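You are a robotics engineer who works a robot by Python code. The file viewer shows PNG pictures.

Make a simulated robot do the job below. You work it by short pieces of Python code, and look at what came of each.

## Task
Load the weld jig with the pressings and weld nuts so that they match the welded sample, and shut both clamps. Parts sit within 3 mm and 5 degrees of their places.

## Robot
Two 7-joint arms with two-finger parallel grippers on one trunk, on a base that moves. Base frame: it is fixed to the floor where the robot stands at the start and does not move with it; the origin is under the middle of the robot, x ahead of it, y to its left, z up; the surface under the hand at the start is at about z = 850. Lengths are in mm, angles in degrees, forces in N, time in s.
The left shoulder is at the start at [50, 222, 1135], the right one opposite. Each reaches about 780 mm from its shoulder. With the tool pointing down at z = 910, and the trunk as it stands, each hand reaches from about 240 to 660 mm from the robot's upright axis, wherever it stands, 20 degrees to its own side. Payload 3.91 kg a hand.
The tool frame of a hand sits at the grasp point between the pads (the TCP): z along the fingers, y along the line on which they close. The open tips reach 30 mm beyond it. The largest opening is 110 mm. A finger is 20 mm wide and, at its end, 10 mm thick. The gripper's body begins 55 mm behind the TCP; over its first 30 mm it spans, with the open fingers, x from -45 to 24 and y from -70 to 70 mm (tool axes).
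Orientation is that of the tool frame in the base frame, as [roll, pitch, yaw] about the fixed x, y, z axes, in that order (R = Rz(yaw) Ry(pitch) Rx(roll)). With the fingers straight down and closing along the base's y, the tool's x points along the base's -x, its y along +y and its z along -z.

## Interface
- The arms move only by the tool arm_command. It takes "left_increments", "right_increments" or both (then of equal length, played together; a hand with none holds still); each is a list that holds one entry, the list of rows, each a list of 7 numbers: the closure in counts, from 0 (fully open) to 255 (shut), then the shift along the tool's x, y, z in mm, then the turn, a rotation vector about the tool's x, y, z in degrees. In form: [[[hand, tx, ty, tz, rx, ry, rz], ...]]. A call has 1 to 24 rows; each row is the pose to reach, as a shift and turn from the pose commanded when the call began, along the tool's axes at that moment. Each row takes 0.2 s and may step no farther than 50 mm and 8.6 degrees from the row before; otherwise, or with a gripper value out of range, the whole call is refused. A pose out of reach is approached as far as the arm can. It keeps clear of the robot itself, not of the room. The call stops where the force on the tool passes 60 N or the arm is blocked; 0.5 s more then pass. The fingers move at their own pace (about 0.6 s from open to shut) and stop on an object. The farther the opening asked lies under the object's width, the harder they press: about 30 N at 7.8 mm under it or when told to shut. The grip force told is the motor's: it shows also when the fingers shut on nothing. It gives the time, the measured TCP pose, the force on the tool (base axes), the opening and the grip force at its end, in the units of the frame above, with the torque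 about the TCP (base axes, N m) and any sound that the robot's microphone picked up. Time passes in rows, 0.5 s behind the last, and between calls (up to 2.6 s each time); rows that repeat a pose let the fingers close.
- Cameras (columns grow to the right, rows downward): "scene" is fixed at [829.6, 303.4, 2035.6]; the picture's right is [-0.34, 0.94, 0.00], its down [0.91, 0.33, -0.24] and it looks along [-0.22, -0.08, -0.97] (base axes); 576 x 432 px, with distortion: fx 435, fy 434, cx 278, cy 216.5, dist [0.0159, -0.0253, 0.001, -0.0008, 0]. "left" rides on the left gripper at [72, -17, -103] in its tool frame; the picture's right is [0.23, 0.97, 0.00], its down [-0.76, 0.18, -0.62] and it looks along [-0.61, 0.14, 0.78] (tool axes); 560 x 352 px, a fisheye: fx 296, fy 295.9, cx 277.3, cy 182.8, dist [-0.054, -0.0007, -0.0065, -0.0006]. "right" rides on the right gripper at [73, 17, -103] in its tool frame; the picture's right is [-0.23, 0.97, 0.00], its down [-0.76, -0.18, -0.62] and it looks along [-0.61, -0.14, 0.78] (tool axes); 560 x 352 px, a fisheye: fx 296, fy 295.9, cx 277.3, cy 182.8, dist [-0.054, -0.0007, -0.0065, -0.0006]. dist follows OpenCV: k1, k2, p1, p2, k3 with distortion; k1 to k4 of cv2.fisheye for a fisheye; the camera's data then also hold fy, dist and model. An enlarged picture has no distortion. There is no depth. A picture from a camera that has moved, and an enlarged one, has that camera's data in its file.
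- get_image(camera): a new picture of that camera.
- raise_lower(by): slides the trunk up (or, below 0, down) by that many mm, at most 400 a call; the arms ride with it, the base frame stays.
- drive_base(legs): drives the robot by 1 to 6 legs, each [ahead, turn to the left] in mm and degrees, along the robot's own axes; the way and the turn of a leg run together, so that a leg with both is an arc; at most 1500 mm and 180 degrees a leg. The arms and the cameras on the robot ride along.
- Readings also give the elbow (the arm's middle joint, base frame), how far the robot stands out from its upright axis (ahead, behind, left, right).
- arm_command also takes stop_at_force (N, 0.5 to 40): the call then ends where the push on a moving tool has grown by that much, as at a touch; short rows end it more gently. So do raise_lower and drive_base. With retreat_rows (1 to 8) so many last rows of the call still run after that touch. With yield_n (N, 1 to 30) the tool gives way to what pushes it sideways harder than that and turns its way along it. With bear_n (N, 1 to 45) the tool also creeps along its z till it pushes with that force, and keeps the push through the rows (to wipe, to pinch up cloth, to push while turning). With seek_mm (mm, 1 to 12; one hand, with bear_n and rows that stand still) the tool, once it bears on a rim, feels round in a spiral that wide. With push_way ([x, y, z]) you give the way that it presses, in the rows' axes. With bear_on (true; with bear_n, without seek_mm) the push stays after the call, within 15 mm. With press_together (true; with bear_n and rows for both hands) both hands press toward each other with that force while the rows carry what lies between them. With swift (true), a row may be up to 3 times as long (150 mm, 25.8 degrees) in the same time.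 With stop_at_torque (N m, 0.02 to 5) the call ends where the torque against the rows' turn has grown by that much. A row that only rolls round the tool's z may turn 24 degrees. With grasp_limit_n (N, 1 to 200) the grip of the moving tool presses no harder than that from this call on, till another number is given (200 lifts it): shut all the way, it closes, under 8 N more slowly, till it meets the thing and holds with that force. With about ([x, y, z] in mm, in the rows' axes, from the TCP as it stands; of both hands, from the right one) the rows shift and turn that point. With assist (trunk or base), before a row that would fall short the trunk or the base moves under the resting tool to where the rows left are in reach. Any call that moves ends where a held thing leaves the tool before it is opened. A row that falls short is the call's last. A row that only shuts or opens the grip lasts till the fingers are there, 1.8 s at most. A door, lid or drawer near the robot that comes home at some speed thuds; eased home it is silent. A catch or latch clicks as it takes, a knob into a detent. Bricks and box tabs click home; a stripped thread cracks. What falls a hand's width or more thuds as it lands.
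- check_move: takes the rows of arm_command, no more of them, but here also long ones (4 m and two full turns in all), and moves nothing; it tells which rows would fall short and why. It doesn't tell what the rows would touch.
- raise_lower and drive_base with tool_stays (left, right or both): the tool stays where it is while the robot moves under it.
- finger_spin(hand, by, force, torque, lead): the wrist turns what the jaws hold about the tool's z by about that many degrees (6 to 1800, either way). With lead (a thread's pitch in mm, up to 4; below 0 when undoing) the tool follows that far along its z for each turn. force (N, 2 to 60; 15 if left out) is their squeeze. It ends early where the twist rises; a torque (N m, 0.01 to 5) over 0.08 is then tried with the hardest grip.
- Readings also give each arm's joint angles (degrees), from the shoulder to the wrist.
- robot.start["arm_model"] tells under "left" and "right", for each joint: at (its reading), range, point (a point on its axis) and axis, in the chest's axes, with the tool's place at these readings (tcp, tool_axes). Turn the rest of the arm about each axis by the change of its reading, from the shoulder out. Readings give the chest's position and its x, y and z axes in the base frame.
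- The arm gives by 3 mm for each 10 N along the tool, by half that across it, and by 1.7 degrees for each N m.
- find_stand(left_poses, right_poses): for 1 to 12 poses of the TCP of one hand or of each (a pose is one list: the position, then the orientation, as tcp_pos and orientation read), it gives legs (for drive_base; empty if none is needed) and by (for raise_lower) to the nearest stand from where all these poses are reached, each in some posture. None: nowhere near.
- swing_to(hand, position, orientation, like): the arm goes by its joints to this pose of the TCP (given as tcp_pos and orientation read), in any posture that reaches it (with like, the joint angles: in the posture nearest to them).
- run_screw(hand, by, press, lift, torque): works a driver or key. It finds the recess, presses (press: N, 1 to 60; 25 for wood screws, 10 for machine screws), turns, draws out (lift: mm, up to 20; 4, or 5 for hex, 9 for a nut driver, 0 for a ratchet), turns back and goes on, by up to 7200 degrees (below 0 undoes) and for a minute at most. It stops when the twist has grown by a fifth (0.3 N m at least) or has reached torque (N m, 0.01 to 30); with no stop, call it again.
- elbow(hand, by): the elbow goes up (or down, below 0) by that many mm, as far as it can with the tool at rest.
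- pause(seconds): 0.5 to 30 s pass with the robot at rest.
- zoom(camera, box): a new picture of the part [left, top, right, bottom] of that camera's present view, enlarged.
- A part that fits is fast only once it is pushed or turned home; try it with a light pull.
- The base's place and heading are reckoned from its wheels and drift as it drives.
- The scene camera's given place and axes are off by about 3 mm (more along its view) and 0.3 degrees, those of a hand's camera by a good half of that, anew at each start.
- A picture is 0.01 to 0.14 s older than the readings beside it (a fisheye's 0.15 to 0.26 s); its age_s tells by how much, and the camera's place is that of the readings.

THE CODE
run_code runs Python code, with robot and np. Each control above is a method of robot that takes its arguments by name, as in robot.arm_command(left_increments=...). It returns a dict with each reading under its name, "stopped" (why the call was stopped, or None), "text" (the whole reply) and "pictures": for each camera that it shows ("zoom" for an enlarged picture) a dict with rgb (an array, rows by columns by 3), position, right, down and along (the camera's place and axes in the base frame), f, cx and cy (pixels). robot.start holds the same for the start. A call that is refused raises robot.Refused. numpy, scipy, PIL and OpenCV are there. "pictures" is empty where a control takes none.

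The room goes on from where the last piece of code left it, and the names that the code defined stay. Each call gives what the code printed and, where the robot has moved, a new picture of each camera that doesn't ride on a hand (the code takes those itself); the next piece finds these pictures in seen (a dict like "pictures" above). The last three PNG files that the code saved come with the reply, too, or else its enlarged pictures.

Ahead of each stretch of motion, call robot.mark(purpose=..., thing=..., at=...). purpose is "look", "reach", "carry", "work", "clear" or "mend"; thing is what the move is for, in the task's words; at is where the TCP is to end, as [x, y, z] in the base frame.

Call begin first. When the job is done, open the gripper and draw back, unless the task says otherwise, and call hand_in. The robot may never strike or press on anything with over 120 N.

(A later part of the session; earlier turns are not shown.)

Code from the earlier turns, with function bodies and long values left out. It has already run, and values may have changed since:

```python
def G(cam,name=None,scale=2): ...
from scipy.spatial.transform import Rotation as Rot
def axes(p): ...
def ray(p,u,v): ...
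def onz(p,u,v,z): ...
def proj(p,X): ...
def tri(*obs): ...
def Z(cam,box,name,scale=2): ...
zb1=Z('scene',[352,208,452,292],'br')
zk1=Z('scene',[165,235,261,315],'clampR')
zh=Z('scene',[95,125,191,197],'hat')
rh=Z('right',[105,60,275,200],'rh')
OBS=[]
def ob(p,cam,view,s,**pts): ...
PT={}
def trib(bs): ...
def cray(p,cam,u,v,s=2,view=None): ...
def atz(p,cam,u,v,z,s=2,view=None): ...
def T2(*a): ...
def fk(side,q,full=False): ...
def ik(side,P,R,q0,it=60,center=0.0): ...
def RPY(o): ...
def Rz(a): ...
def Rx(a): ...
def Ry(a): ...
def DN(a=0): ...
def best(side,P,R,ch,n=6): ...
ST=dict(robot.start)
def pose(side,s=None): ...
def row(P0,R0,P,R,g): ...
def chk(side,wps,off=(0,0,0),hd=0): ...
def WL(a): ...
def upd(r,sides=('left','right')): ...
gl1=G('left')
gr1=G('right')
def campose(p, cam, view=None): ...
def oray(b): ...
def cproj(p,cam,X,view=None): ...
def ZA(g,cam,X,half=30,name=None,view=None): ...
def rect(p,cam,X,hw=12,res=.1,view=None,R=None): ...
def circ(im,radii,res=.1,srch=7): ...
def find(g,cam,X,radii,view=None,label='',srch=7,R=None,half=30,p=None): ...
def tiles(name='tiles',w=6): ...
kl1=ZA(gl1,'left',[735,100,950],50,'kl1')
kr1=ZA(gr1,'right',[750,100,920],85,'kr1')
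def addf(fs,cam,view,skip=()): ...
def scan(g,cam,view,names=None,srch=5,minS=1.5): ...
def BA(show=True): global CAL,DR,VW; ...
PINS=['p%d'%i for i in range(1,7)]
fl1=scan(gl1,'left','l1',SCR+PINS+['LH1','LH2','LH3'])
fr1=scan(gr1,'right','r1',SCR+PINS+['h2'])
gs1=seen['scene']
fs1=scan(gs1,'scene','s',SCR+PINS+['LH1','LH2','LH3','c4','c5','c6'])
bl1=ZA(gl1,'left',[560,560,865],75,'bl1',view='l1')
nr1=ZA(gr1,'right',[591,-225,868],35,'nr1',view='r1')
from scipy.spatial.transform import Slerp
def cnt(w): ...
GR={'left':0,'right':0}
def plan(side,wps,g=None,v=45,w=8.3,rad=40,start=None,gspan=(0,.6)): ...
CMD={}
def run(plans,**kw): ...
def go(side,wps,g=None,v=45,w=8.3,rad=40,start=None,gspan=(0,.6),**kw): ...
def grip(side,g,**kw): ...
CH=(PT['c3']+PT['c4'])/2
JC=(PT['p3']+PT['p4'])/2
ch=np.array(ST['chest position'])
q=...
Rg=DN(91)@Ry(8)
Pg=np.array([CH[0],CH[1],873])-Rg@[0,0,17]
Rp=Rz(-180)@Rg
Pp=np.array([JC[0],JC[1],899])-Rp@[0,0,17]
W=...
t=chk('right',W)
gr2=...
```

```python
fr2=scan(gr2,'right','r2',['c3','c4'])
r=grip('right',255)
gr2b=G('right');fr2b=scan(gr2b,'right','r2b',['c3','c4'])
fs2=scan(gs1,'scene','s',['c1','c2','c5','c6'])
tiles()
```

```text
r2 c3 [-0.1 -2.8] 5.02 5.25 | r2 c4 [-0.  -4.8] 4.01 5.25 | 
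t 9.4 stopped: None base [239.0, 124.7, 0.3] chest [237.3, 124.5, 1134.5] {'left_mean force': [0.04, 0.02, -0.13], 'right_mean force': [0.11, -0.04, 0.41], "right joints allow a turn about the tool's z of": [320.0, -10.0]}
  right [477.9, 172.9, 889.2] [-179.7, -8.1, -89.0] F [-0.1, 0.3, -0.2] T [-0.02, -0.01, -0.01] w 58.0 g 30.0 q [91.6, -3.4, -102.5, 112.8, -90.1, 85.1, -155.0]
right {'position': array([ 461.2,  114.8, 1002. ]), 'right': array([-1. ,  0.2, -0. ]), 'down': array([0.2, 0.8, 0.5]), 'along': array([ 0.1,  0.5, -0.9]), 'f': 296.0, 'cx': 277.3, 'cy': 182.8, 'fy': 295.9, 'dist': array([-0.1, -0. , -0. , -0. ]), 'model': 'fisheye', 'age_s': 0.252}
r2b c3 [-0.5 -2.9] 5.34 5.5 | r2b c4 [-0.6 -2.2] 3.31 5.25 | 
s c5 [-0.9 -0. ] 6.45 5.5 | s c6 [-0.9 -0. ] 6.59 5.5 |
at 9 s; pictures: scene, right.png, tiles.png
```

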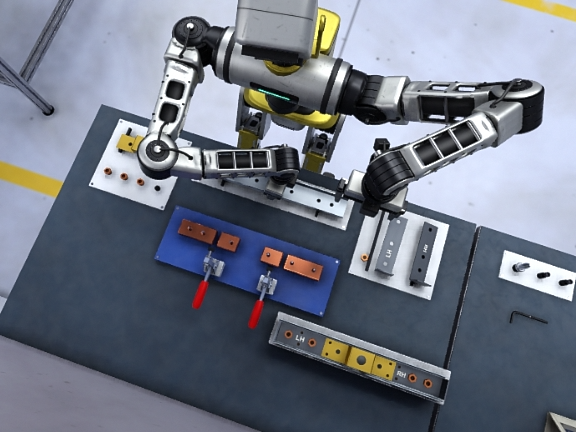

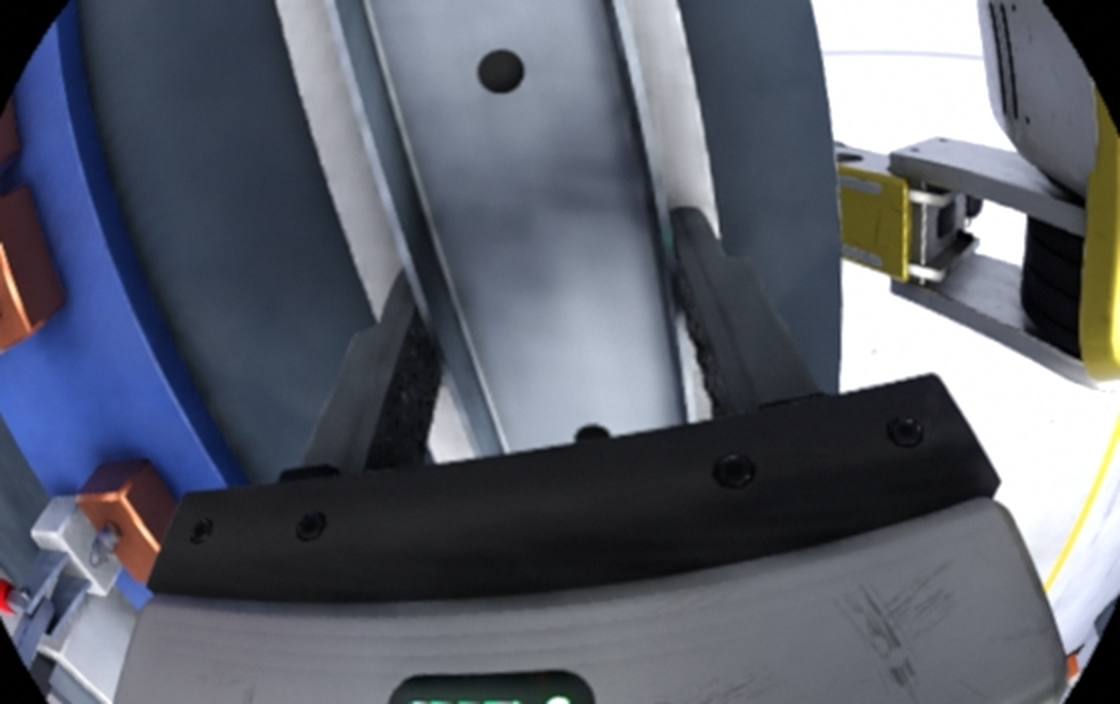

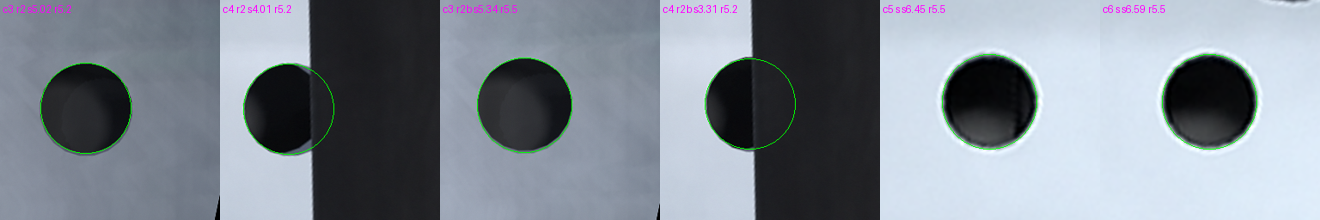

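```python
_plan0=plan
def plan(*a,**k):
    b,out=_plan0(*a,**k)
    # ease the very end, so that the hand is at rest when the call returns
    prev=out[-2] if len(out)>1 else (b[0],b[1],out[-1][2]);P,R,g=out[-1]
    f=.88;Rm=Slerp([0,1],Rot.from_matrix([prev[1],R]))(f).as_matrix()
    return b,out[:-1]+[(prev[0]+(P-prev[0])*f,Rm,g),(P,R,g)]
Ph=np.array([673.2,168.4,952])
robot.mark(purpose='carry',thing='channel pressing',at=[673.2,168.4,915])
r=go('right',[(Pg+[0,0,45],Rg),([535,171,1050],Rz(-22)@Rg),([605,171,1078],Rz(-85)@Rg),([662,169,1072],Rz(-168)@Rg),(Ph+[-3,0,75],Rp),(Ph,Rp)],w=8.5)
gr3=G('right')
```

```text
rows 28
t 12.8 stopped: None base [239.0, 124.7, 0.3] chest [237.6, 124.5, 1134.6] {"right joints allow a turn about the tool's z of": [310.0, -80.0]}
  right [614.8, 171.9, 1073.7] [179.7, -8.3, 173.4] F [0.4, -1.0, -6.6] T [-0.03, -0.04, 0.01] w 58.0 g 30.2 q [110.9, 6.5, -91.4, 84.8, -61.1, 93.1, -94.4]
t 16.0 stopped: None base [239.0, 124.7, 0.3] chest [238.8, 124.4, 1135.2] {"right joints allow a turn about the tool's z of": [220.0, -150.0]}
  right [674.2, 169.0, 950.9] [-179.8, -8.1, 90.9] F [-1.0, 0.4, -6.8] T [-0.05, 0.0, -0.02] w 58.0 g 30.4 q [107.7, 7.2, -111.7, 86.0, -67.3, 65.2, -19.5]
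right {'position': array([ 691.5,  224.9, 1065.2]), 'right': array([ 1. , -0.2, -0. ]), 'down': array([-0.2, -0.8,  0.5]), 'along': array([-0.1, -0.5, -0.9]), 'f': 296.0, 'cx': 277.3, 'cy': 182.8, 'fy': 295.9, 'dist': array([-0.1, -0. , -0. , -0. ]), 'model': 'fisheye', 'age_s': 0.246}
at 16 s; pictures: scene, right.png
```

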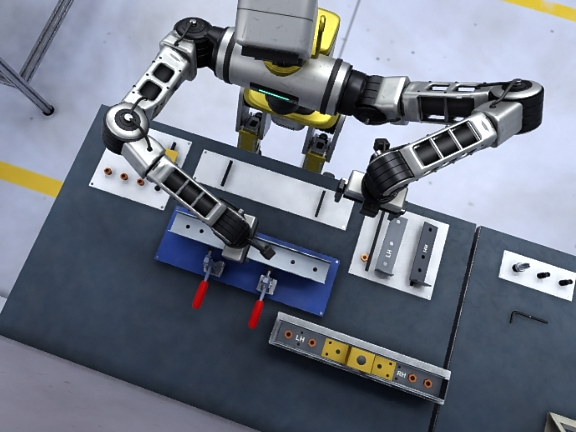

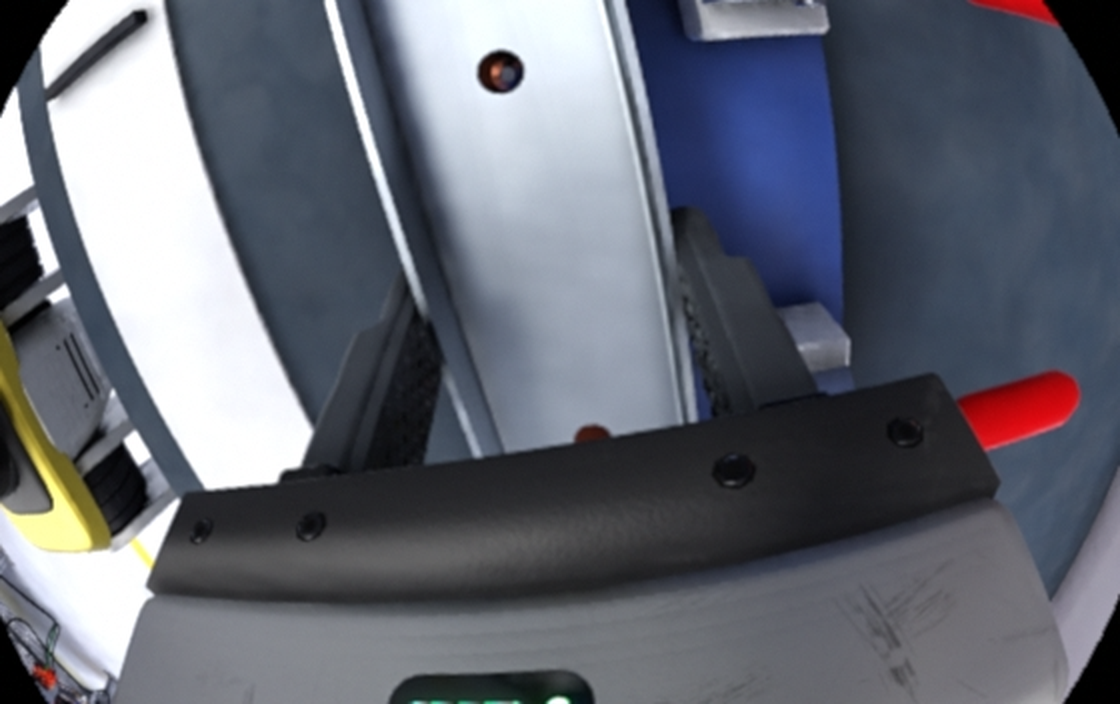

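```python
HR=[5.25,5.5,5.75]
zt=865.1+950.9-889.2
def at(n,z): return np.r_[PT[n][:2],z]
f=find(gr3,'right',at('p4',zt),HR,'r3','hole');print('hole',f['off'],f['r'])
f2=find(gr3,'right',PT['p4'],[1.85,2],'r3','pin',srch=4);print('pin',f2['off'])
gl3=G('left')
for n in ['p1','p2','p5','p6']:
    a=find(gs1,'scene',at(n,zt),HR,'s',n);b=find(gl3,'left',at(n,zt),HR,'l1',n)
    print(n,a['off'],round(a['s'],1),b['off'],round(b['s'],1),T2((a['p'],'scene',*a['uv'],1),(b['p'],'left',*b['uv'],1,'l1')))
scan(gl3,'left','l1',['Jb','Jc','TLd'])
tiles()
```

```text
hole [ 3.4 -1.2  0. ] 5.5
pin [ 2.8 -2.5  0. ]
left {'position': array([ 460.2,  382.3, 1251.9]), 'right': array([-0.2,  1. ,  0. ]), 'down': array([0.8, 0.2, 0.6]), 'along': array([ 0.6,  0.1, -0.8]), 'f': 296.0, 'cx': 277.3, 'cy': 182.8, 'fy': 295.9, 'dist': array([-0.1, -0. , -0. , -0. ]), 'model': 'fisheye', 'age_s': 0.233}
p1 [1.2 1.6 0. ] 6.1 [ 3.4 -0.1  0. ] 4.9 (array([676.7,   5.1, 929.1]), [0.2, 0.2])
p2 [1.2 1.5 0. ] 6.5 [ 2.8 -0.3  0. ] 3.1 (array([675.7,  42.8, 928.9]), [0.1, 0.1])
p5 [1.4 1.2 0. ] 6.9 [ 0.9 -0.3  0. ] 3.8 (array([671. , 291.4, 926.8]), [0.8, 0.8])
p6 [1.2 1.2 0. ] 6.5 [ 0.2 -0.4  0. ] 4.2 (array([669.9, 351.3, 925.9]), [0.9, 0.9])
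l1 Jb [ 0.8 -1.4] 3.19 3.6 | l1 Jc [ 0.8 -1.4] 3.11 3.6 | l1 TLd [ 0.7 -1.3] 3.67 3.8 |
at 16 s; pictures: left.png, tiles.png
```

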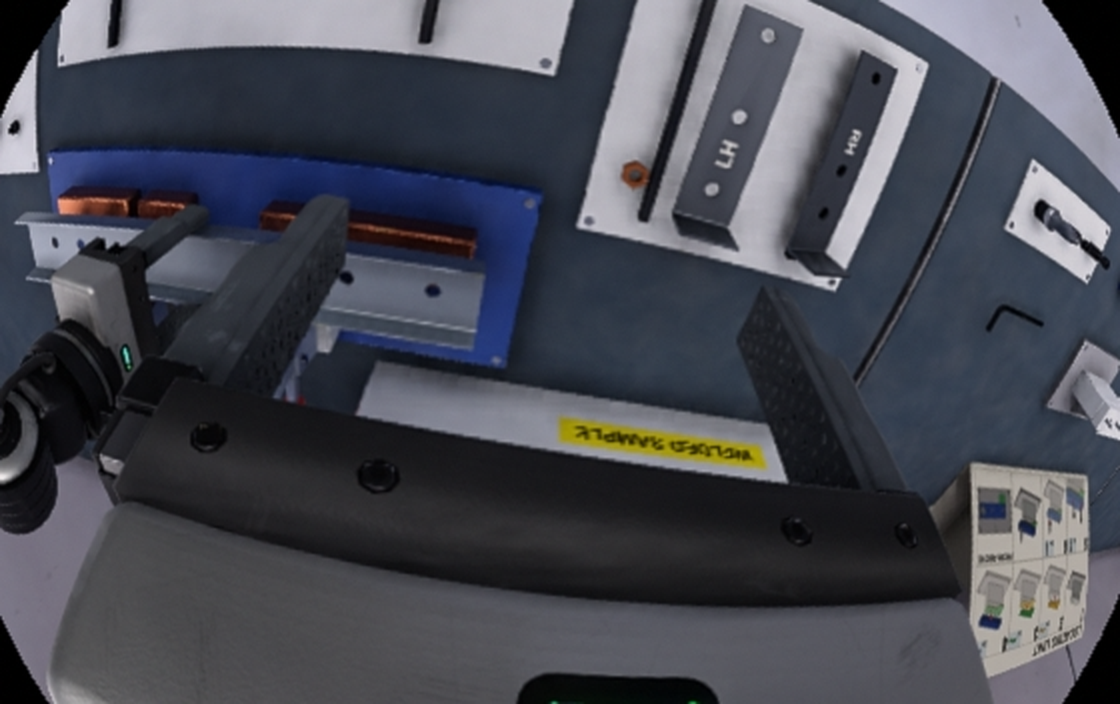

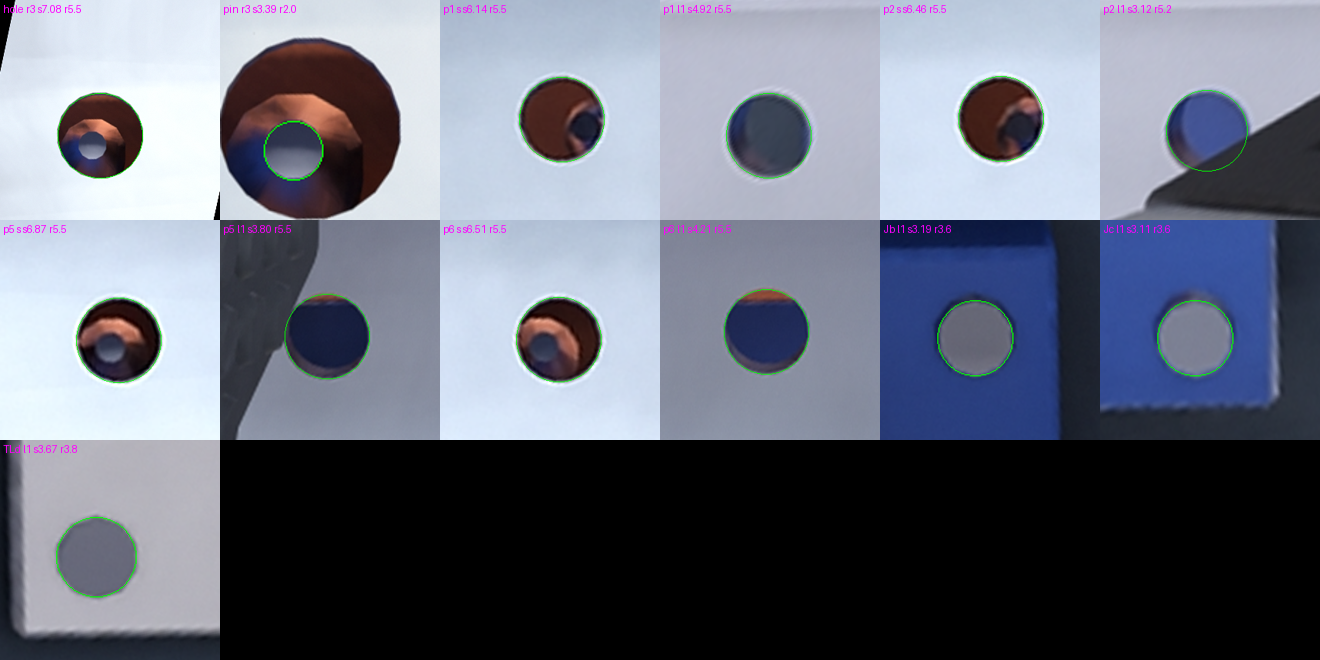

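```python
def rel(side,steps,g=None,**kw):
    # steps: shifts (and turns, a rotation vector) in base axes from the commanded pose
    P0,R0=CMD[side];g=GR[side] if g is None else g
    out=[(P0+np.array(s[:3],float),Rot.from_rotvec(np.radians(s[3:6] if len(s)>3 else [0,0,0])).as_matrix()@R0,g) for s in steps]
    return run({side:((P0,R0),out)},**kw)
r=rel('right',[[-1,-1.3,-z] for z in (5,10,15,19,23,27,31,34,36,38,40,41.5)],stop_at_force=11)
gr4=G('right')
```

```text
t 19.2 stopped: stopped in row 12 (right hand): the force on the tool changed by as much as was asked; the commanded pose now lies on the row's line, as far along as the tool got base [239.0, 124.7, 0.3] chest [238.7, 124.4, 1135.1] {"right joints allow a turn about the tool's z of": [220.0, -150.0], 'stopped in row 12 (right hand)': "the force on the tool changed by as much as was asked; the commanded pose now lies on the row's line, as far along as the tool got"}
  right [673.4, 169.0, 914.9] [-179.8, -8.1, 91.0] F [-0.4, -0.9, -6.2] T [0.11, -0.04, 0.01] w 58.0 g 29.8 q [104.1, 6.7, -114.0, 86.1, -70.5, 61.7, -18.7]
right {'position': array([ 689.5,  224.7, 1027.8]), 'right': array([ 1. , -0.2, -0. ]), 'down': array([-0.2, -0.8,  0.5]), 'along': array([-0.1, -0.5, -0.9]), 'f': 296.0, 'cx': 277.3, 'cy': 182.8, 'fy': 295.9, 'dist': array([-0.1, -0. , -0. , -0. ]), 'model': 'fisheye', 'age_s': 0.245}
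at 19 s; pictures: scene, right.png
```

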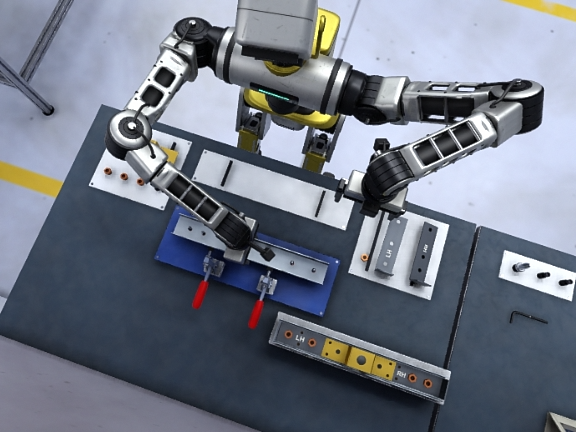

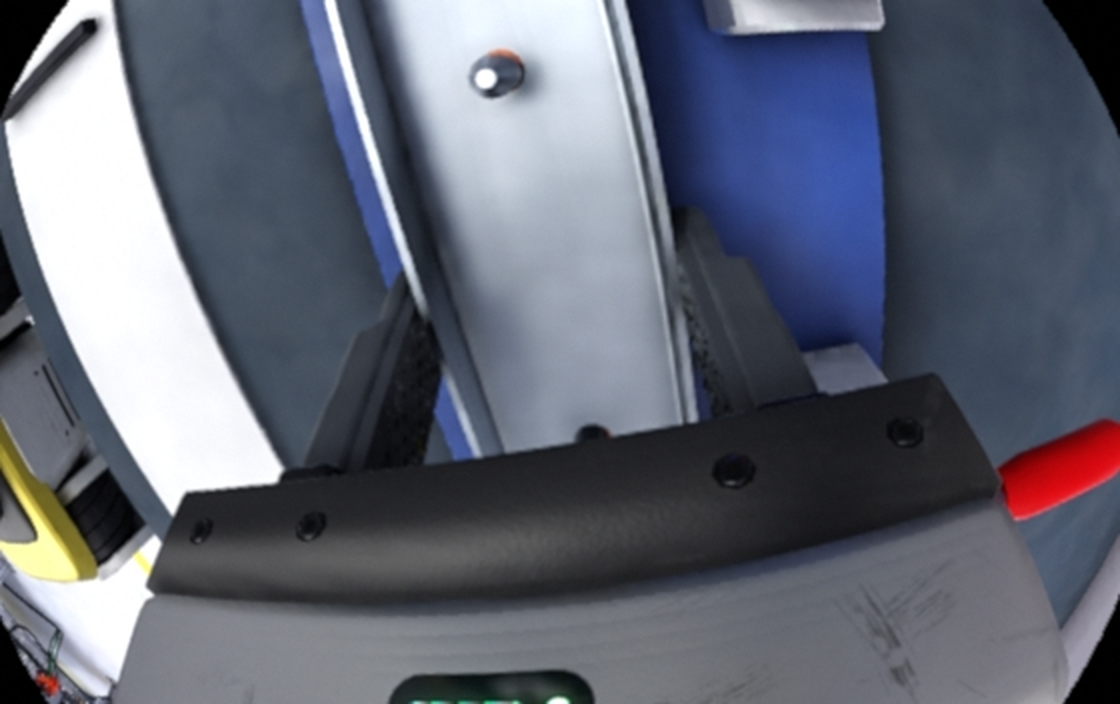

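```python
print('top',T2((zh,'scene',506,122),(rh,'right',396,614,2,'r0')),T2((zh,'scene',728,192),(rh,'right',588,569,2,'r0')),T2((zh,'scene',432,288),(nr1,'right',186,285,2,'r1')),T2((zh,'scene',657,360),(rh,'right',660,707,2,'r0'),(nr1,'right',449,187,2,'r1')))
print('bot',T2((zh,'scene',779,256),(rh,'right',629,511,2,'r0')),T2((zh,'scene',709,417),(rh,'right',692,647,2,'r0'),(nr1,'right',612,168,2,'r1')),T2((zh,'scene',472,341),(nr1,'right',346,266,2,'r1')))
PT['h1']=atz(zh,'scene',423,231,865.4);print(PT['h1'],PT['h2'],PT['hc'])
P,R=pose('right')
W=[(P+[0,0,40],R),([640,160,1010],R),([545,10,1030],DN(-45)),([497,-210,975],DN(1))]
print(chk('right',W))
robot.mark(purpose='clear',thing='channel pressing',at=[497,-210,975])
r=grip('right',cnt(72))
r=go('right',W,g=cnt(74),rad=[20,50,70])
gr5=G('right');Z('scene',[160,200,350,320],'jig')
```

```text
top (array([ 476.2, -238.4,  898.7]), [0.2, 0.2]) (array([ 475.2, -181.8,  900.2]), [0.4, 0.4]) (array([ 520.1, -237.6,  898.8]), [0.0, 0.0]) (array([ 518.9, -181. ,  899.7]), [0.0, 0.4, 0.4])
bot (array([ 475.1, -179.3,  865.1]), [0.2, 0.2]) (array([ 518.7, -178.6,  865.6]), [0.5, 0.6, 0.2]) (array([ 519.9, -239.5,  864.3]), [0.1, 0.1])
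[ 498.3 -261.6  865.4] [ 496.5 -157.8  865.4] [ 497.2 -209.8  899.8]
every row is in reach
t 20.0 stopped: None base [239.0, 124.7, 0.3] chest [238.4, 124.4, 1135.3] {'left_mean force': [0.37, -0.27, 0.36], 'right_mean force': [0.04, -0.05, -0.98], "right joints allow a turn about the tool's z of": [220.0, -150.0]}
  right [672.5, 168.3, 914.9] [-179.9, -8.1, 91.0] F [-1.2, -0.2, 0.7] T [0.02, 0.04, -0.02] w 72.0 g 0.1 q [104.1, 6.7, -114.1, 86.2, -70.6, 61.6, -18.6]
rows 17
t 23.9 stopped: None base [239.0, 124.7, 0.3] chest [238.6, 124.5, 1136.2] {"right joints allow a turn about the tool's z of": [300.0, -30.0]}
  right [497.3, -210.4, 974.7] [179.6, 0.1, -179.0] F [0.0, -0.8, 0.2] T [-0.02, 0.03, 0.01] w 74.9 g 0.0 q [115.6, 96.3, -106.7, 139.5, -84.8, 97.4, -136.9]
right {'position': array([ 423.8, -196.2, 1079.6]), 'right': array([0.2, 1. , 0. ]), 'down': array([ 0.8, -0.2,  0.6]), 'along': array([ 0.6, -0.1, -0.8]), 'f': 296.0, 'cx': 277.3, 'cy': 182.8, 'fy': 295.9, 'dist': array([-0.1, -0. , -0. , -0. ]), 'model': 'fisheye', 'age_s': 0.251}
at 24 s; pictures: scene, right.png, jig.png
```

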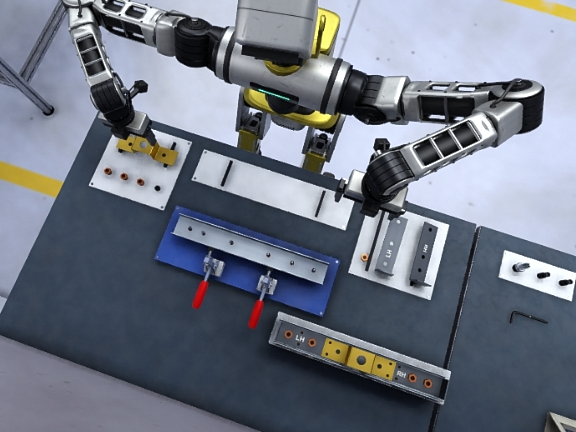

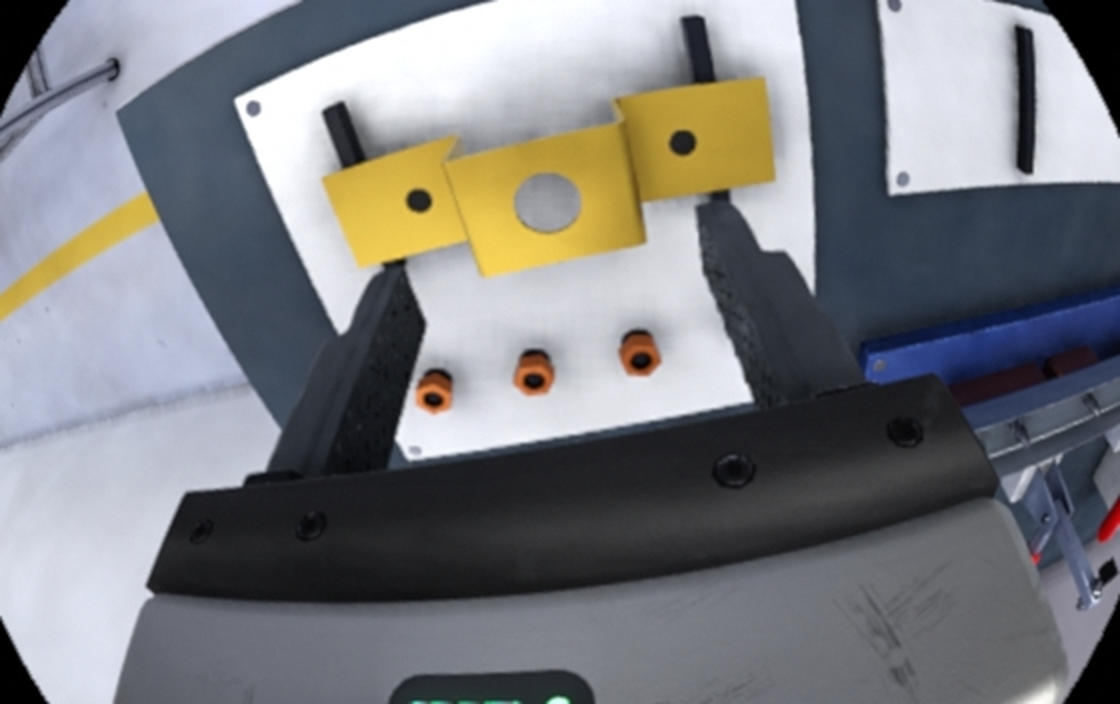

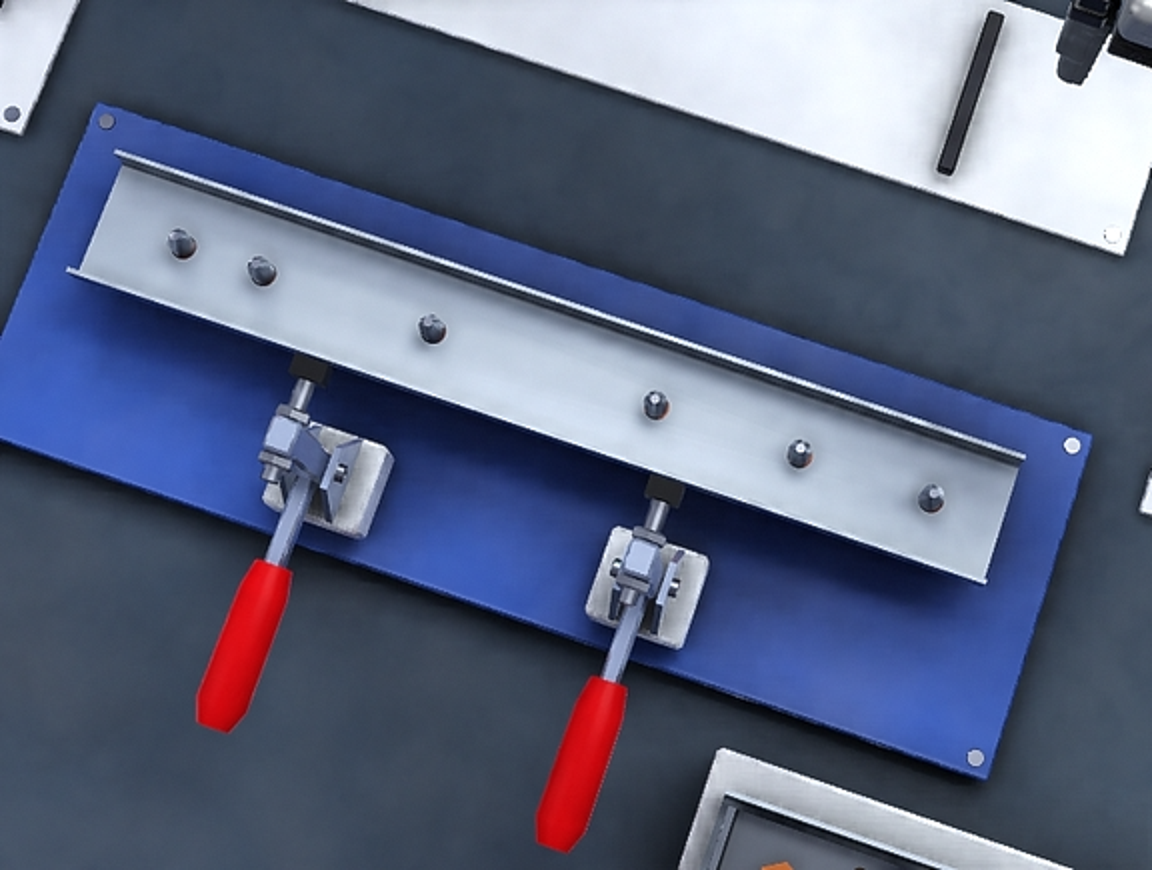

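```python
a=T2((bl1,'left',189,848,2,'l1'),(zb1,'scene',316,633));b=T2((bl1,'left',349,884,2,'l1'),(zb1,'scene',489,691));print(a,b);LT=(a[0]+b[0])/2
a=T2((bl1,'left',573,938,2,'l1'),(zb1,'scene',735,747));b=T2((bl1,'left',692,938,2,'l1'),(zb1,'scene',879,806));print(a,b);RT=(a[0]+b[0])/2
print(LT,RT)
def eul(R): return Rot.from_matrix(R).as_euler('xyz',degrees=True).tolist()
robot.mark(purpose='reach',thing='LH pressing',at=[float(LT[0]),float(LT[1]),890])
r=upd(robot.swing_to(hand='left',position=[float(LT[0])+1,float(LT[1])-1,965],orientation=eul(DN(89.6)),like=[100,85,-95,113,-86,95,-62]),['left'])
gl5=G('left')
```

```text
(array([607.8, 508. , 886.6]), [0.4, 0.4]) (array([607.2, 553.5, 888. ]), [0.4, 0.4])
(array([602.5, 612.3, 901.5]), [0.0, 0.0]) (array([601.4, 654.9, 885.8]), [0.0, 0.0])
[607.5 530.7 887.3] [601.9 633.6 893.7]
t 28.0 stopped: None base [239.0, 124.7, 0.3] chest [237.8, 124.6, 1138.3] {}
  left [607.9, 529.5, 965.0] [180.0, 0.0, -90.2] F [-1.1, 0.1, 0.4] T [0.01, -0.01, 0.01] w 110.1 g 0.1 q [68.1, 82.5, -63.2, 109.6, -90.8, 95.7, -63.9]
left {'position': array([ 625.5,  456.9, 1067.7]), 'right': array([-1. , -0.2,  0. ]), 'down': array([-0.2,  0.8,  0.6]), 'along': array([-0.1,  0.6, -0.8]), 'f': 296.0, 'cx': 277.3, 'cy': 182.8, 'fy': 295.9, 'dist': array([-0.1, -0. , -0. , -0. ]), 'model': 'fisheye', 'age_s': 0.227}
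at 28 s; pictures: scene, left.png
```

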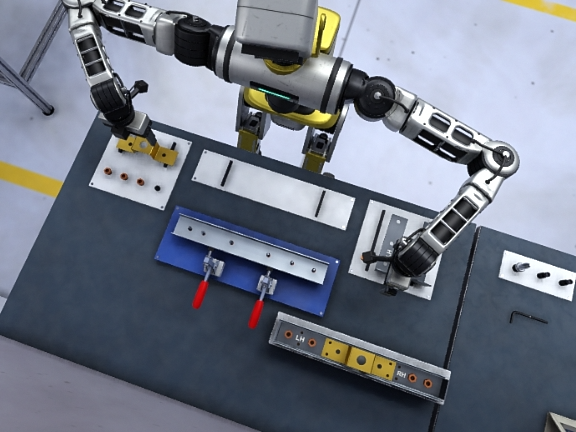

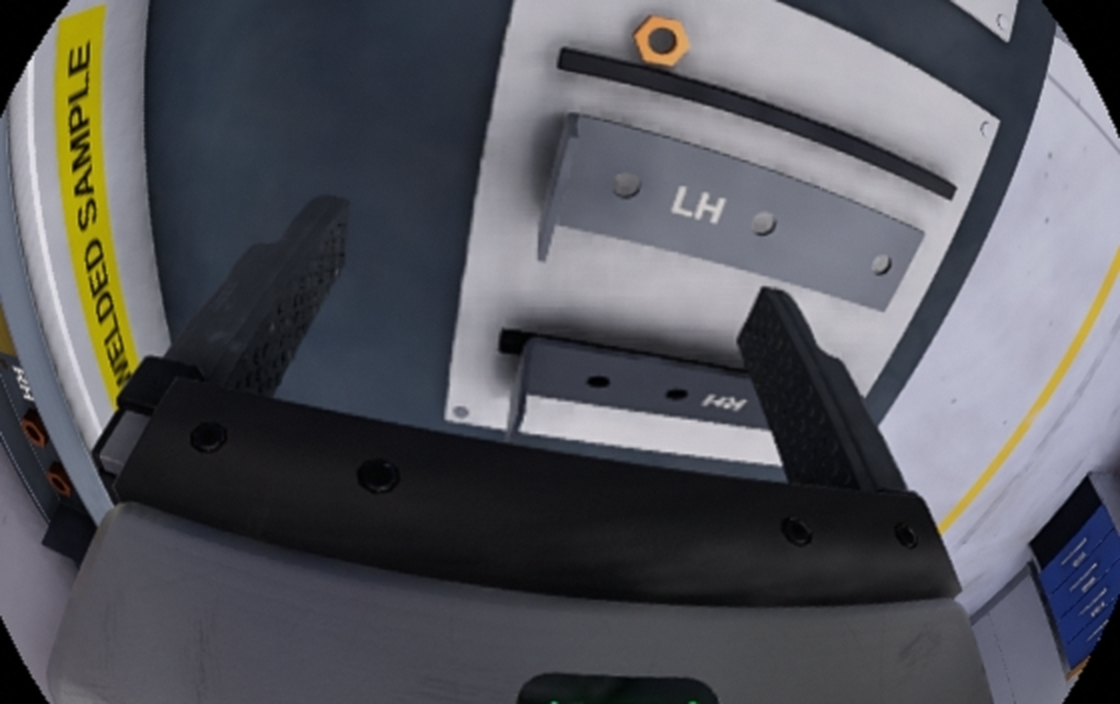

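```python
fl5=scan(gl5,'left','l5',['TLa','TLc','TCb','LH1','LH2','LH3','n4'])
fr5=scan(gr5,'right','r5',['TRa','TRd','TCd','Ja','h1','h2','n3'])
tiles(w=7)
RL=DN(89.6);RLp=DN(181)
W=[([607,531,890],RL),([607,531,940],RL),([640,450,975],DN(135)),([668,378,970],RLp),([668,378,929],RLp),([668,378,975],RLp),([602,628,975],DN(90)),([602,628,905],DN(90)),([602,628,975],DN(90)),([620,300,1000],DN(45)@Ry(-10)),([660,-25,975],DN(1)@Ry(-20)),([666,-25,929],DN(1)@Ry(-20))]
print(chk('left',W))
print((DN(1)@Ry(-20))[:,2])
```

```text
l5 TLa [ 2.6 -1.8] 3.01 4.0 | l5 TLc [ 1.2 -2.1] 4.28 4.0 | l5 TCb [ 2.8 -1.9] 3.09 4.0 | l5 LH1 [ 1.5 -2.3] 3.06 5.5 | l5 LH2 [ 1.2 -2.2] 3.03 5.5 | l5 LH3 [ 1.1 -1.9] 2.78 5.5 | l5 n4 [ 1.9 -1.9] 5.01 5.25 | 
r5 TRa [-0.2 -2.6] 4.4 4.0 | r5 TRd [ 1.7 -3.1] 4.41 4.0 | r5 TCd [ 1.3 -0.5] 3.77 4.0 | r5 Ja [ 2.1 -0.3] 2.3 4.0 | r5 h1 [ 0.4 -2.3] 5.8 5.5 | r5 h2 [ 0.6 -1.4] 4.74 5.5 | r5 n3 [ 2.2 -1.6] 4.37 5.25 | 
every row is in reach
[ 0.3  0.  -0.9]
at 28 s; pictures: scene, tiles.png
```

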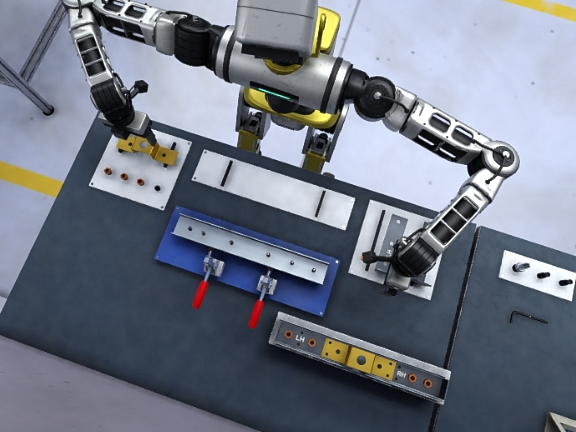

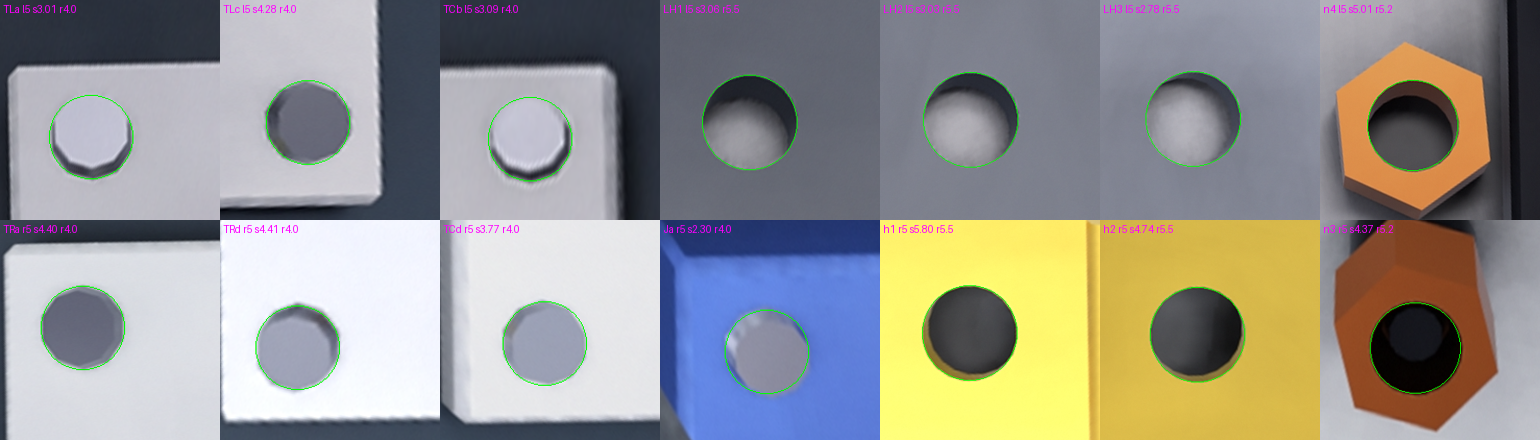

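```python
addf(fl5,'left','l5');addf(fr5,'right','r5');addf({'p4':f2},'right','r3')
q=fr2b['c3'];ob(q['p'],'right','r2b',1,c3=tuple(cproj(q['p'],'right',q['X']+[.8,0,0])))
BA(['l5','r5','r3','r2b','l1','r1','LH1','LH2','LH3','n4','h1','h2','n3','TLc']+PINS)
a=T2((bl1,'left',189,848,2,'l1'),(zb1,'scene',316,633));b=T2((bl1,'left',349,884,2,'l1'),(zb1,'scene',489,691));LT=(a[0]+b[0])/2
a=T2((bl1,'left',573,938,2,'l1'),(zb1,'scene',735,747));b=T2((bl1,'left',692,938,2,'l1'),(zb1,'scene',879,806));RT=(a[0]+b[0])/2
print(LT,RT)
PgL=np.r_[LT[:2],891.5]
r=go('left',[(PgL,RL)],g=cnt(20),gspan=(-.2,.6))
r=grip('left',255)
gl6=G('left');fl6=scan(gl6,'left','l6',['LH1','LH2','LH3']);tiles()
```

```text
rms 0.17 [('TCc', 'r0', 1.0), ('n4', 'r0', 0.9)] drift [1.09, -0.23, 0.03]
scene [-0.52, -0.23, -2.18, 0.1, 0.27, 0.18]
left [-1.75, -0.11, 0.22, 0.07, 0.04, 0.04]
right [-0.25, 0.42, 1.33, -0.02, -0.05, 0.06]
l1 [-0.71, 0.1, -0.1, -0.01, -0.01, 0.0]
l5 [0.36, -0.02, -0.2, 0.05, 0.01, 0.11]
r1 [-0.38, 1.22, -0.29, -0.01, 0.0, 0.03]
r2b [0.4, 0.26, 0.18, -0.01, 0.01, 0.01]
r3 [-0.21, -0.64, -0.34, 0.03, -0.01, -0.0]
r5 [0.21, -0.74, 1.28, 0.04, 0.02, -0.05]
LH1 [455.  530.5 854.7]; LH2 [521.2 530.  854.6]; LH3 [581.4 529.5 854.4]; TLc [627.1 662.8 852.4]; h1 [ 498.9 -264.7  864.1]; h2 [ 497.3 -160.5  864.3]; n3 [ 594.3 -190.9  868.4]; n4 [585.  469.8 860. ]; p1 [676.3   0.4 910. ]; p2 [675.7  38.6 910.1]; p3 [674.3 118.7 910.1]; p4 [672.6 222.9 910.1]; p5 [671.4 289.1 910.1]; p6 [670.5 349.2 910.1]; 
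[609.2 529.3 886.5] [603.7 632.3 892.8]
rows 5
t 29.3 stopped: None base [239.0, 124.7, 0.3] chest [238.1, 124.5, 1138.2] {"left joints allow a turn about the tool's z of": [100.0, -230.0]}
  left [610.5, 529.8, 890.5] [180.0, -0.1, -90.9] F [2.5, 0.2, 0.7] T [0.03, -0.03, -0.02] w 19.9 g 1.2 q [59.9, 81.4, -67.9, 108.1, -96.4, 84.0, -64.7]
t 30.0 stopped: None base [239.0, 124.7, 0.3] chest [237.9, 124.6, 1138.2] {'left_mean force': [1.64, 0.4, 0.77], 'right_mean force': [0.06, -0.06, 0.15], "left joints allow a turn about the tool's z of": [100.0, -230.0]}
  left [609.5, 529.4, 890.5] [180.0, 0.0, -90.9] F [-0.5, 0.3, 0.3] T [0.06, 0.02, 0.03] w 2.6 g 29.6 q [59.9, 81.6, -68.0, 108.4, -96.5, 83.9, -64.5]
left {'position': array([625.6, 456.7, 994.5]), 'right': array([-1. , -0.2,  0. ]), 'down': array([-0.2,  0.8,  0.6]), 'along': array([-0.1,  0.6, -0.8]), 'f': 296.0, 'cx': 277.3, 'cy': 182.8, 'fy': 295.9, 'dist': array([-0.1, -0. , -0. , -0. ]), 'model': 'fisheye', 'age_s': 0.234}
at 30 s; pictures: scene, left.png
```

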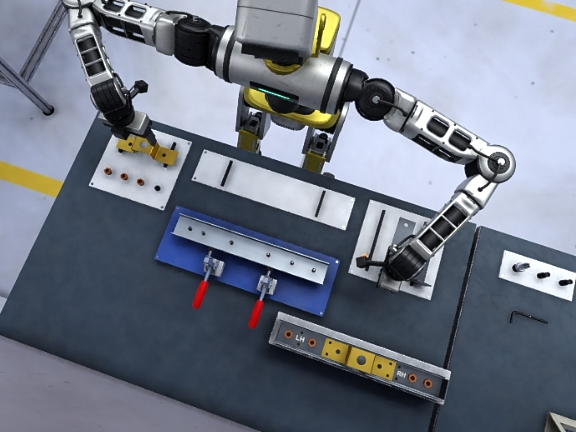

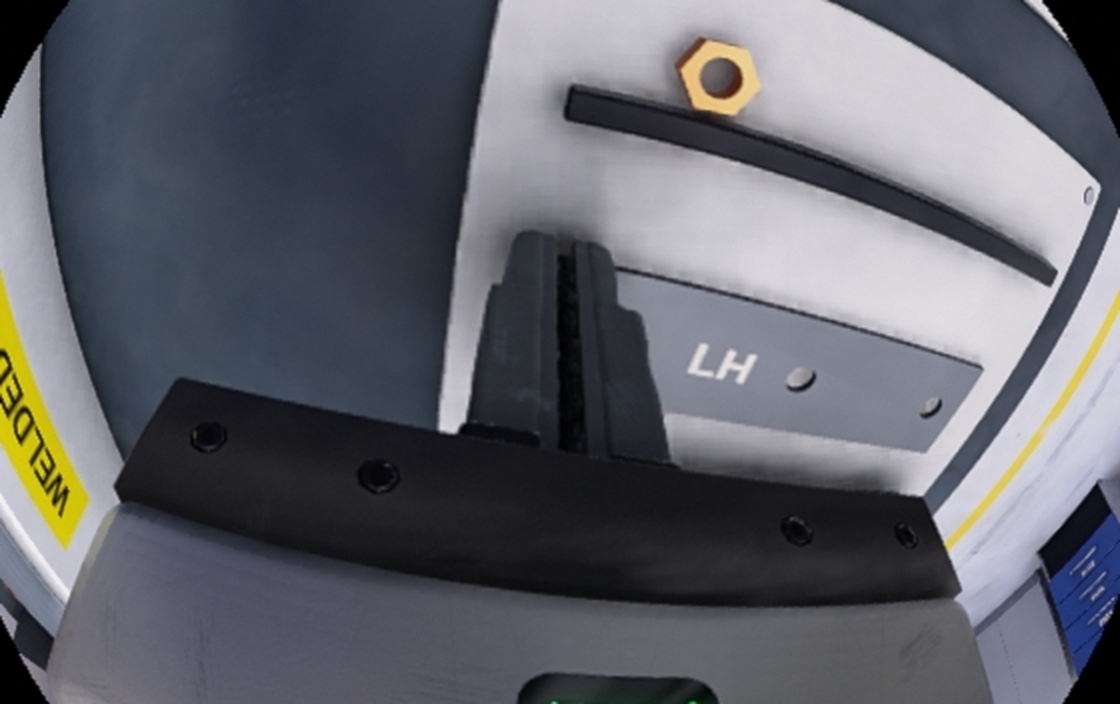

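```python
print(atz(gl6,'left',800,378,854.6),atz(gl6,'left',931,406,854.6),atz(gl6,'left',720,77,860))
z6=Z('left',[220,80,400,250],'z6')
z6s=Z('scene',[345,200,450,305],'z6s')
print(r['text'])
```

```text
[523.1 553.3 854.6] [456.3 553.9 854.6] [585.2 470.3 860. ]
time: 30.0
left_tcp_pos: [609.5, 529.4, 890.5]
left_orientation: [180.0, 0.0, -90.9]
left_force: [-0.5, 0.3, 0.3]
left_mean force: [1.64, 0.4, 0.77]
left_torque: [0.06, 0.02, 0.03]
left_gripper_width: 2.6
left_grasp_force: 29.6
left_joint angles: [59.9, 81.6, -68.0, 108.4, -96.5, 83.9, -64.5]
left_elbow: [346.5, 638.1, 1115.0]
right_tcp_pos: [497.3, -210.2, 974.3]
right_orientation: [179.6, 0.1, -179.0]
right_force: [-0.2, -0.3, 0.8]
right_mean force: [0.06, -0.06, 0.15]
right_torque: [0.0, 0.0, 0.0]
right_gripper_width: 74.9
right_grasp_force: 0.0
right_joint angles: [123.1, 96.7, -114.8, 139.6, -85.8, 97.8, -136.8]
right_elbow: [277.6, -395.2, 1125.2]
left joints allow a turn about the tool's z of: [100.0, -230.0]
trunk travel left (down, up): [-381.0, 102.0]
robot x, y, heading: [239.0, 124.7, 0.3]
stands out: [429.0, 293.0, 575.0, 584.0]
chest position: [237.9, 124.6, 1138.2]
chest axes: [[1.0, 0.0012, 0.0], [-0.0012, 1.0, 0.0], [0.0, 0.0, 1.0]]
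at 30 s; pictures: z6.png, z6s.png
```

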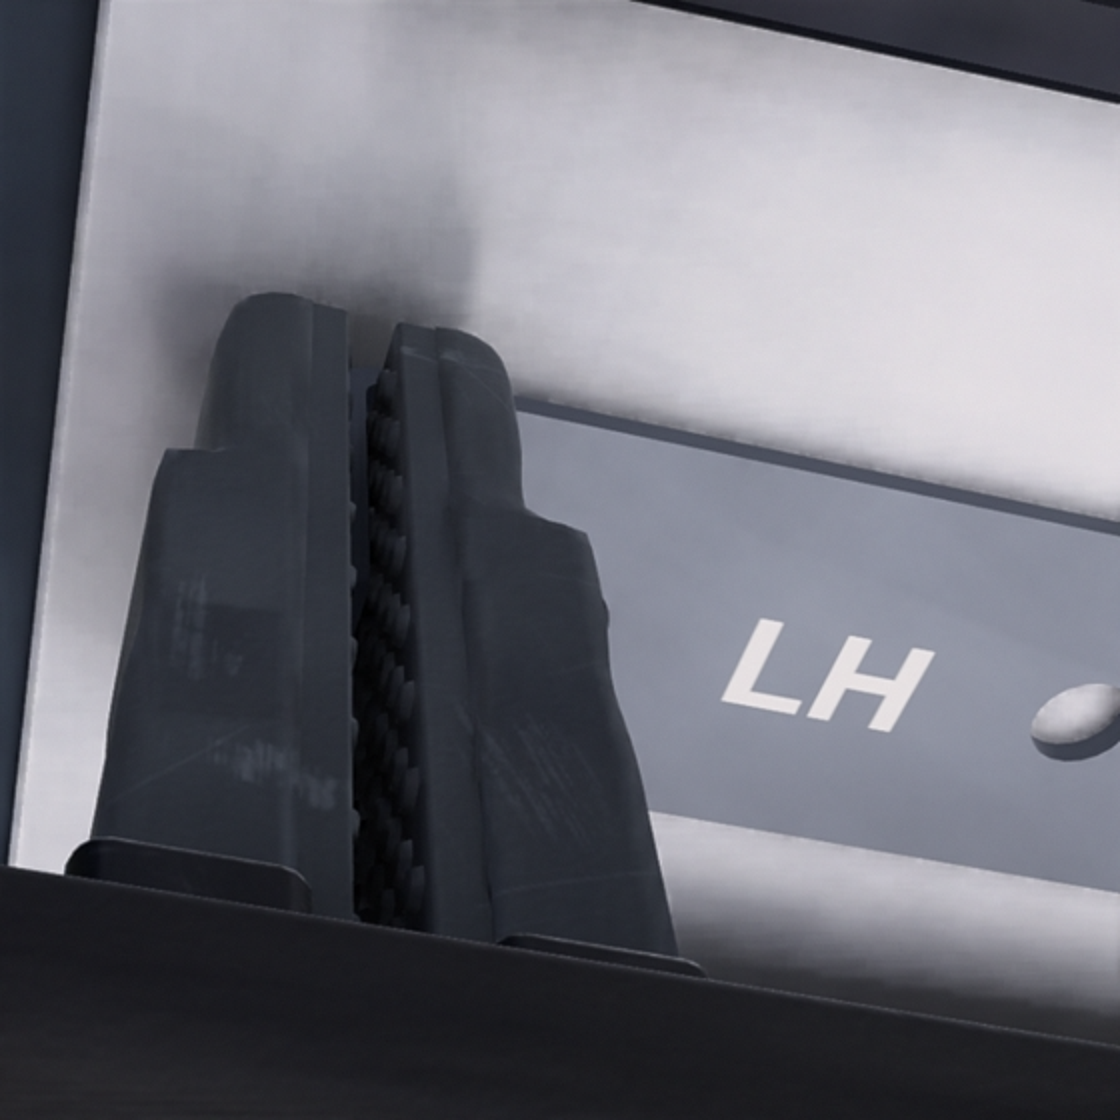

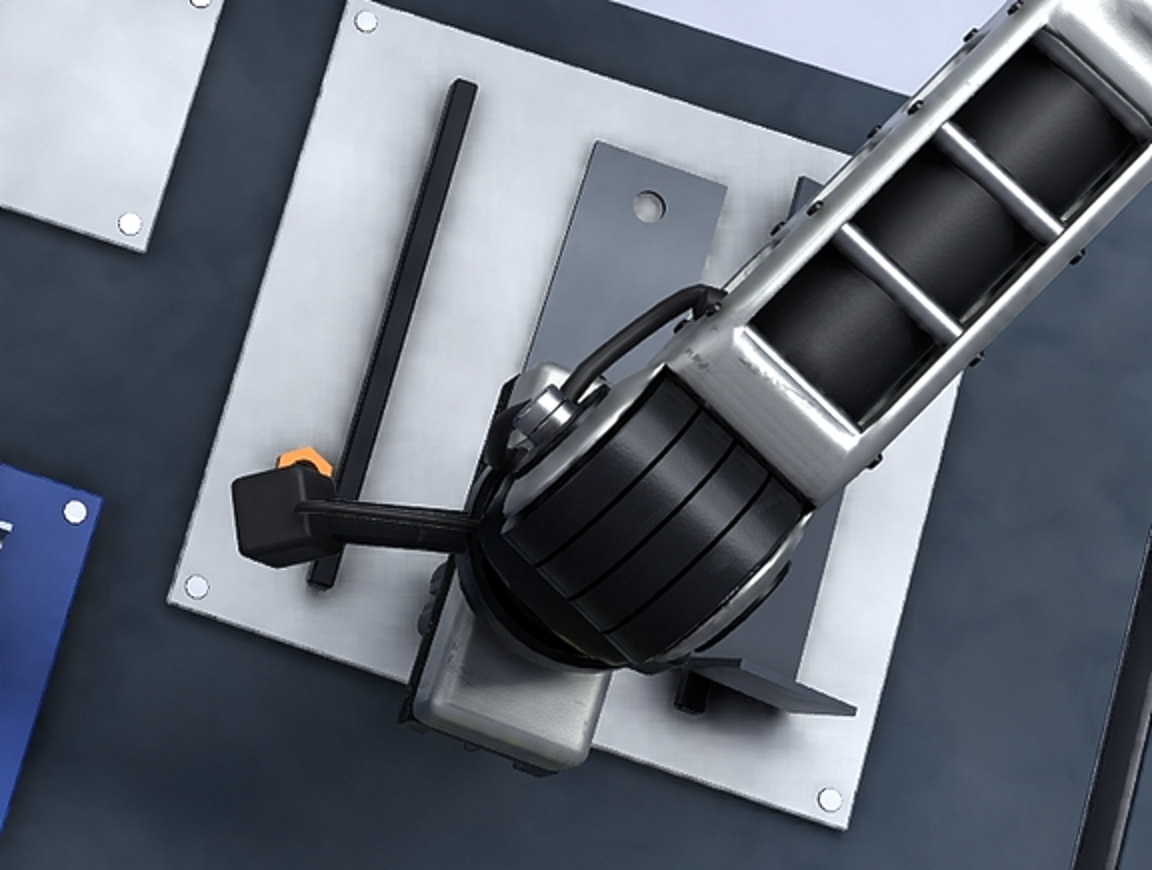

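```python
robot.mark(purpose='mend',thing='LH pressing',at=[609.5,552.5,890.5])
r=grip('left',cnt(20))
r=rel('left',[[0.1,6,0],[0.2,15,0],[0.3,21,0],[0.3,22.8,0],[0.3,23,0]])
gl7=G('left')
for n,X in (('LH1',[456.3,553.9,854.6]),('LH2',[523.1,553.3,854.6])):
    f=find(gl7,'left',X,HR,'l7',n);print(f['X'],f['s'])
tiles()
```

```text
t 30.6 stopped: None base [239.0, 124.7, 0.3] chest [237.9, 124.6, 1138.2] {'left_mean force': [0.27, 0.15, 0.52], 'right_mean force': [0.13, 0.42, 0.05], "left joints allow a turn about the tool's z of": [100.0, -230.0]}
  left [609.4, 529.4, 890.4] [180.0, 0.0, -90.9] F [0.2, 0.2, 0.2] T [0.02, 0.01, 0.0] w 19.6 g 0.1 q [59.8, 81.6, -68.0, 108.4, -96.5, 83.9, -64.5]
t 31.7 stopped: None base [239.0, 124.7, 0.3] chest [237.9, 124.6, 1138.3] {"left joints allow a turn about the tool's z of": [100.0, -240.0]}
  left [610.3, 552.6, 892.7] [180.0, 0.0, -90.9] F [-0.4, 0.4, 0.3] T [-0.02, -0.02, -0.04] w 19.6 g 0.1 q [59.4, 83.0, -67.7, 105.2, -95.6, 83.1, -69.0]
left {'position': array([627.1, 478.9, 994.6]), 'right': array([-1. , -0.2,  0. ]), 'down': array([-0.2,  0.8,  0.6]), 'along': array([-0.1,  0.6, -0.8]), 'f': 296.0, 'cx': 277.3, 'cy': 182.8, 'fy': 295.9, 'dist': array([-0.1, -0. , -0. , -0. ]), 'model': 'fisheye', 'age_s': 0.228}
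[456.2 555.5 854.6] 3.2855045795440674
[523.  554.5 854.6] 3.5042498111724854
at 32 s; pictures: scene, left.png, tiles.png
```

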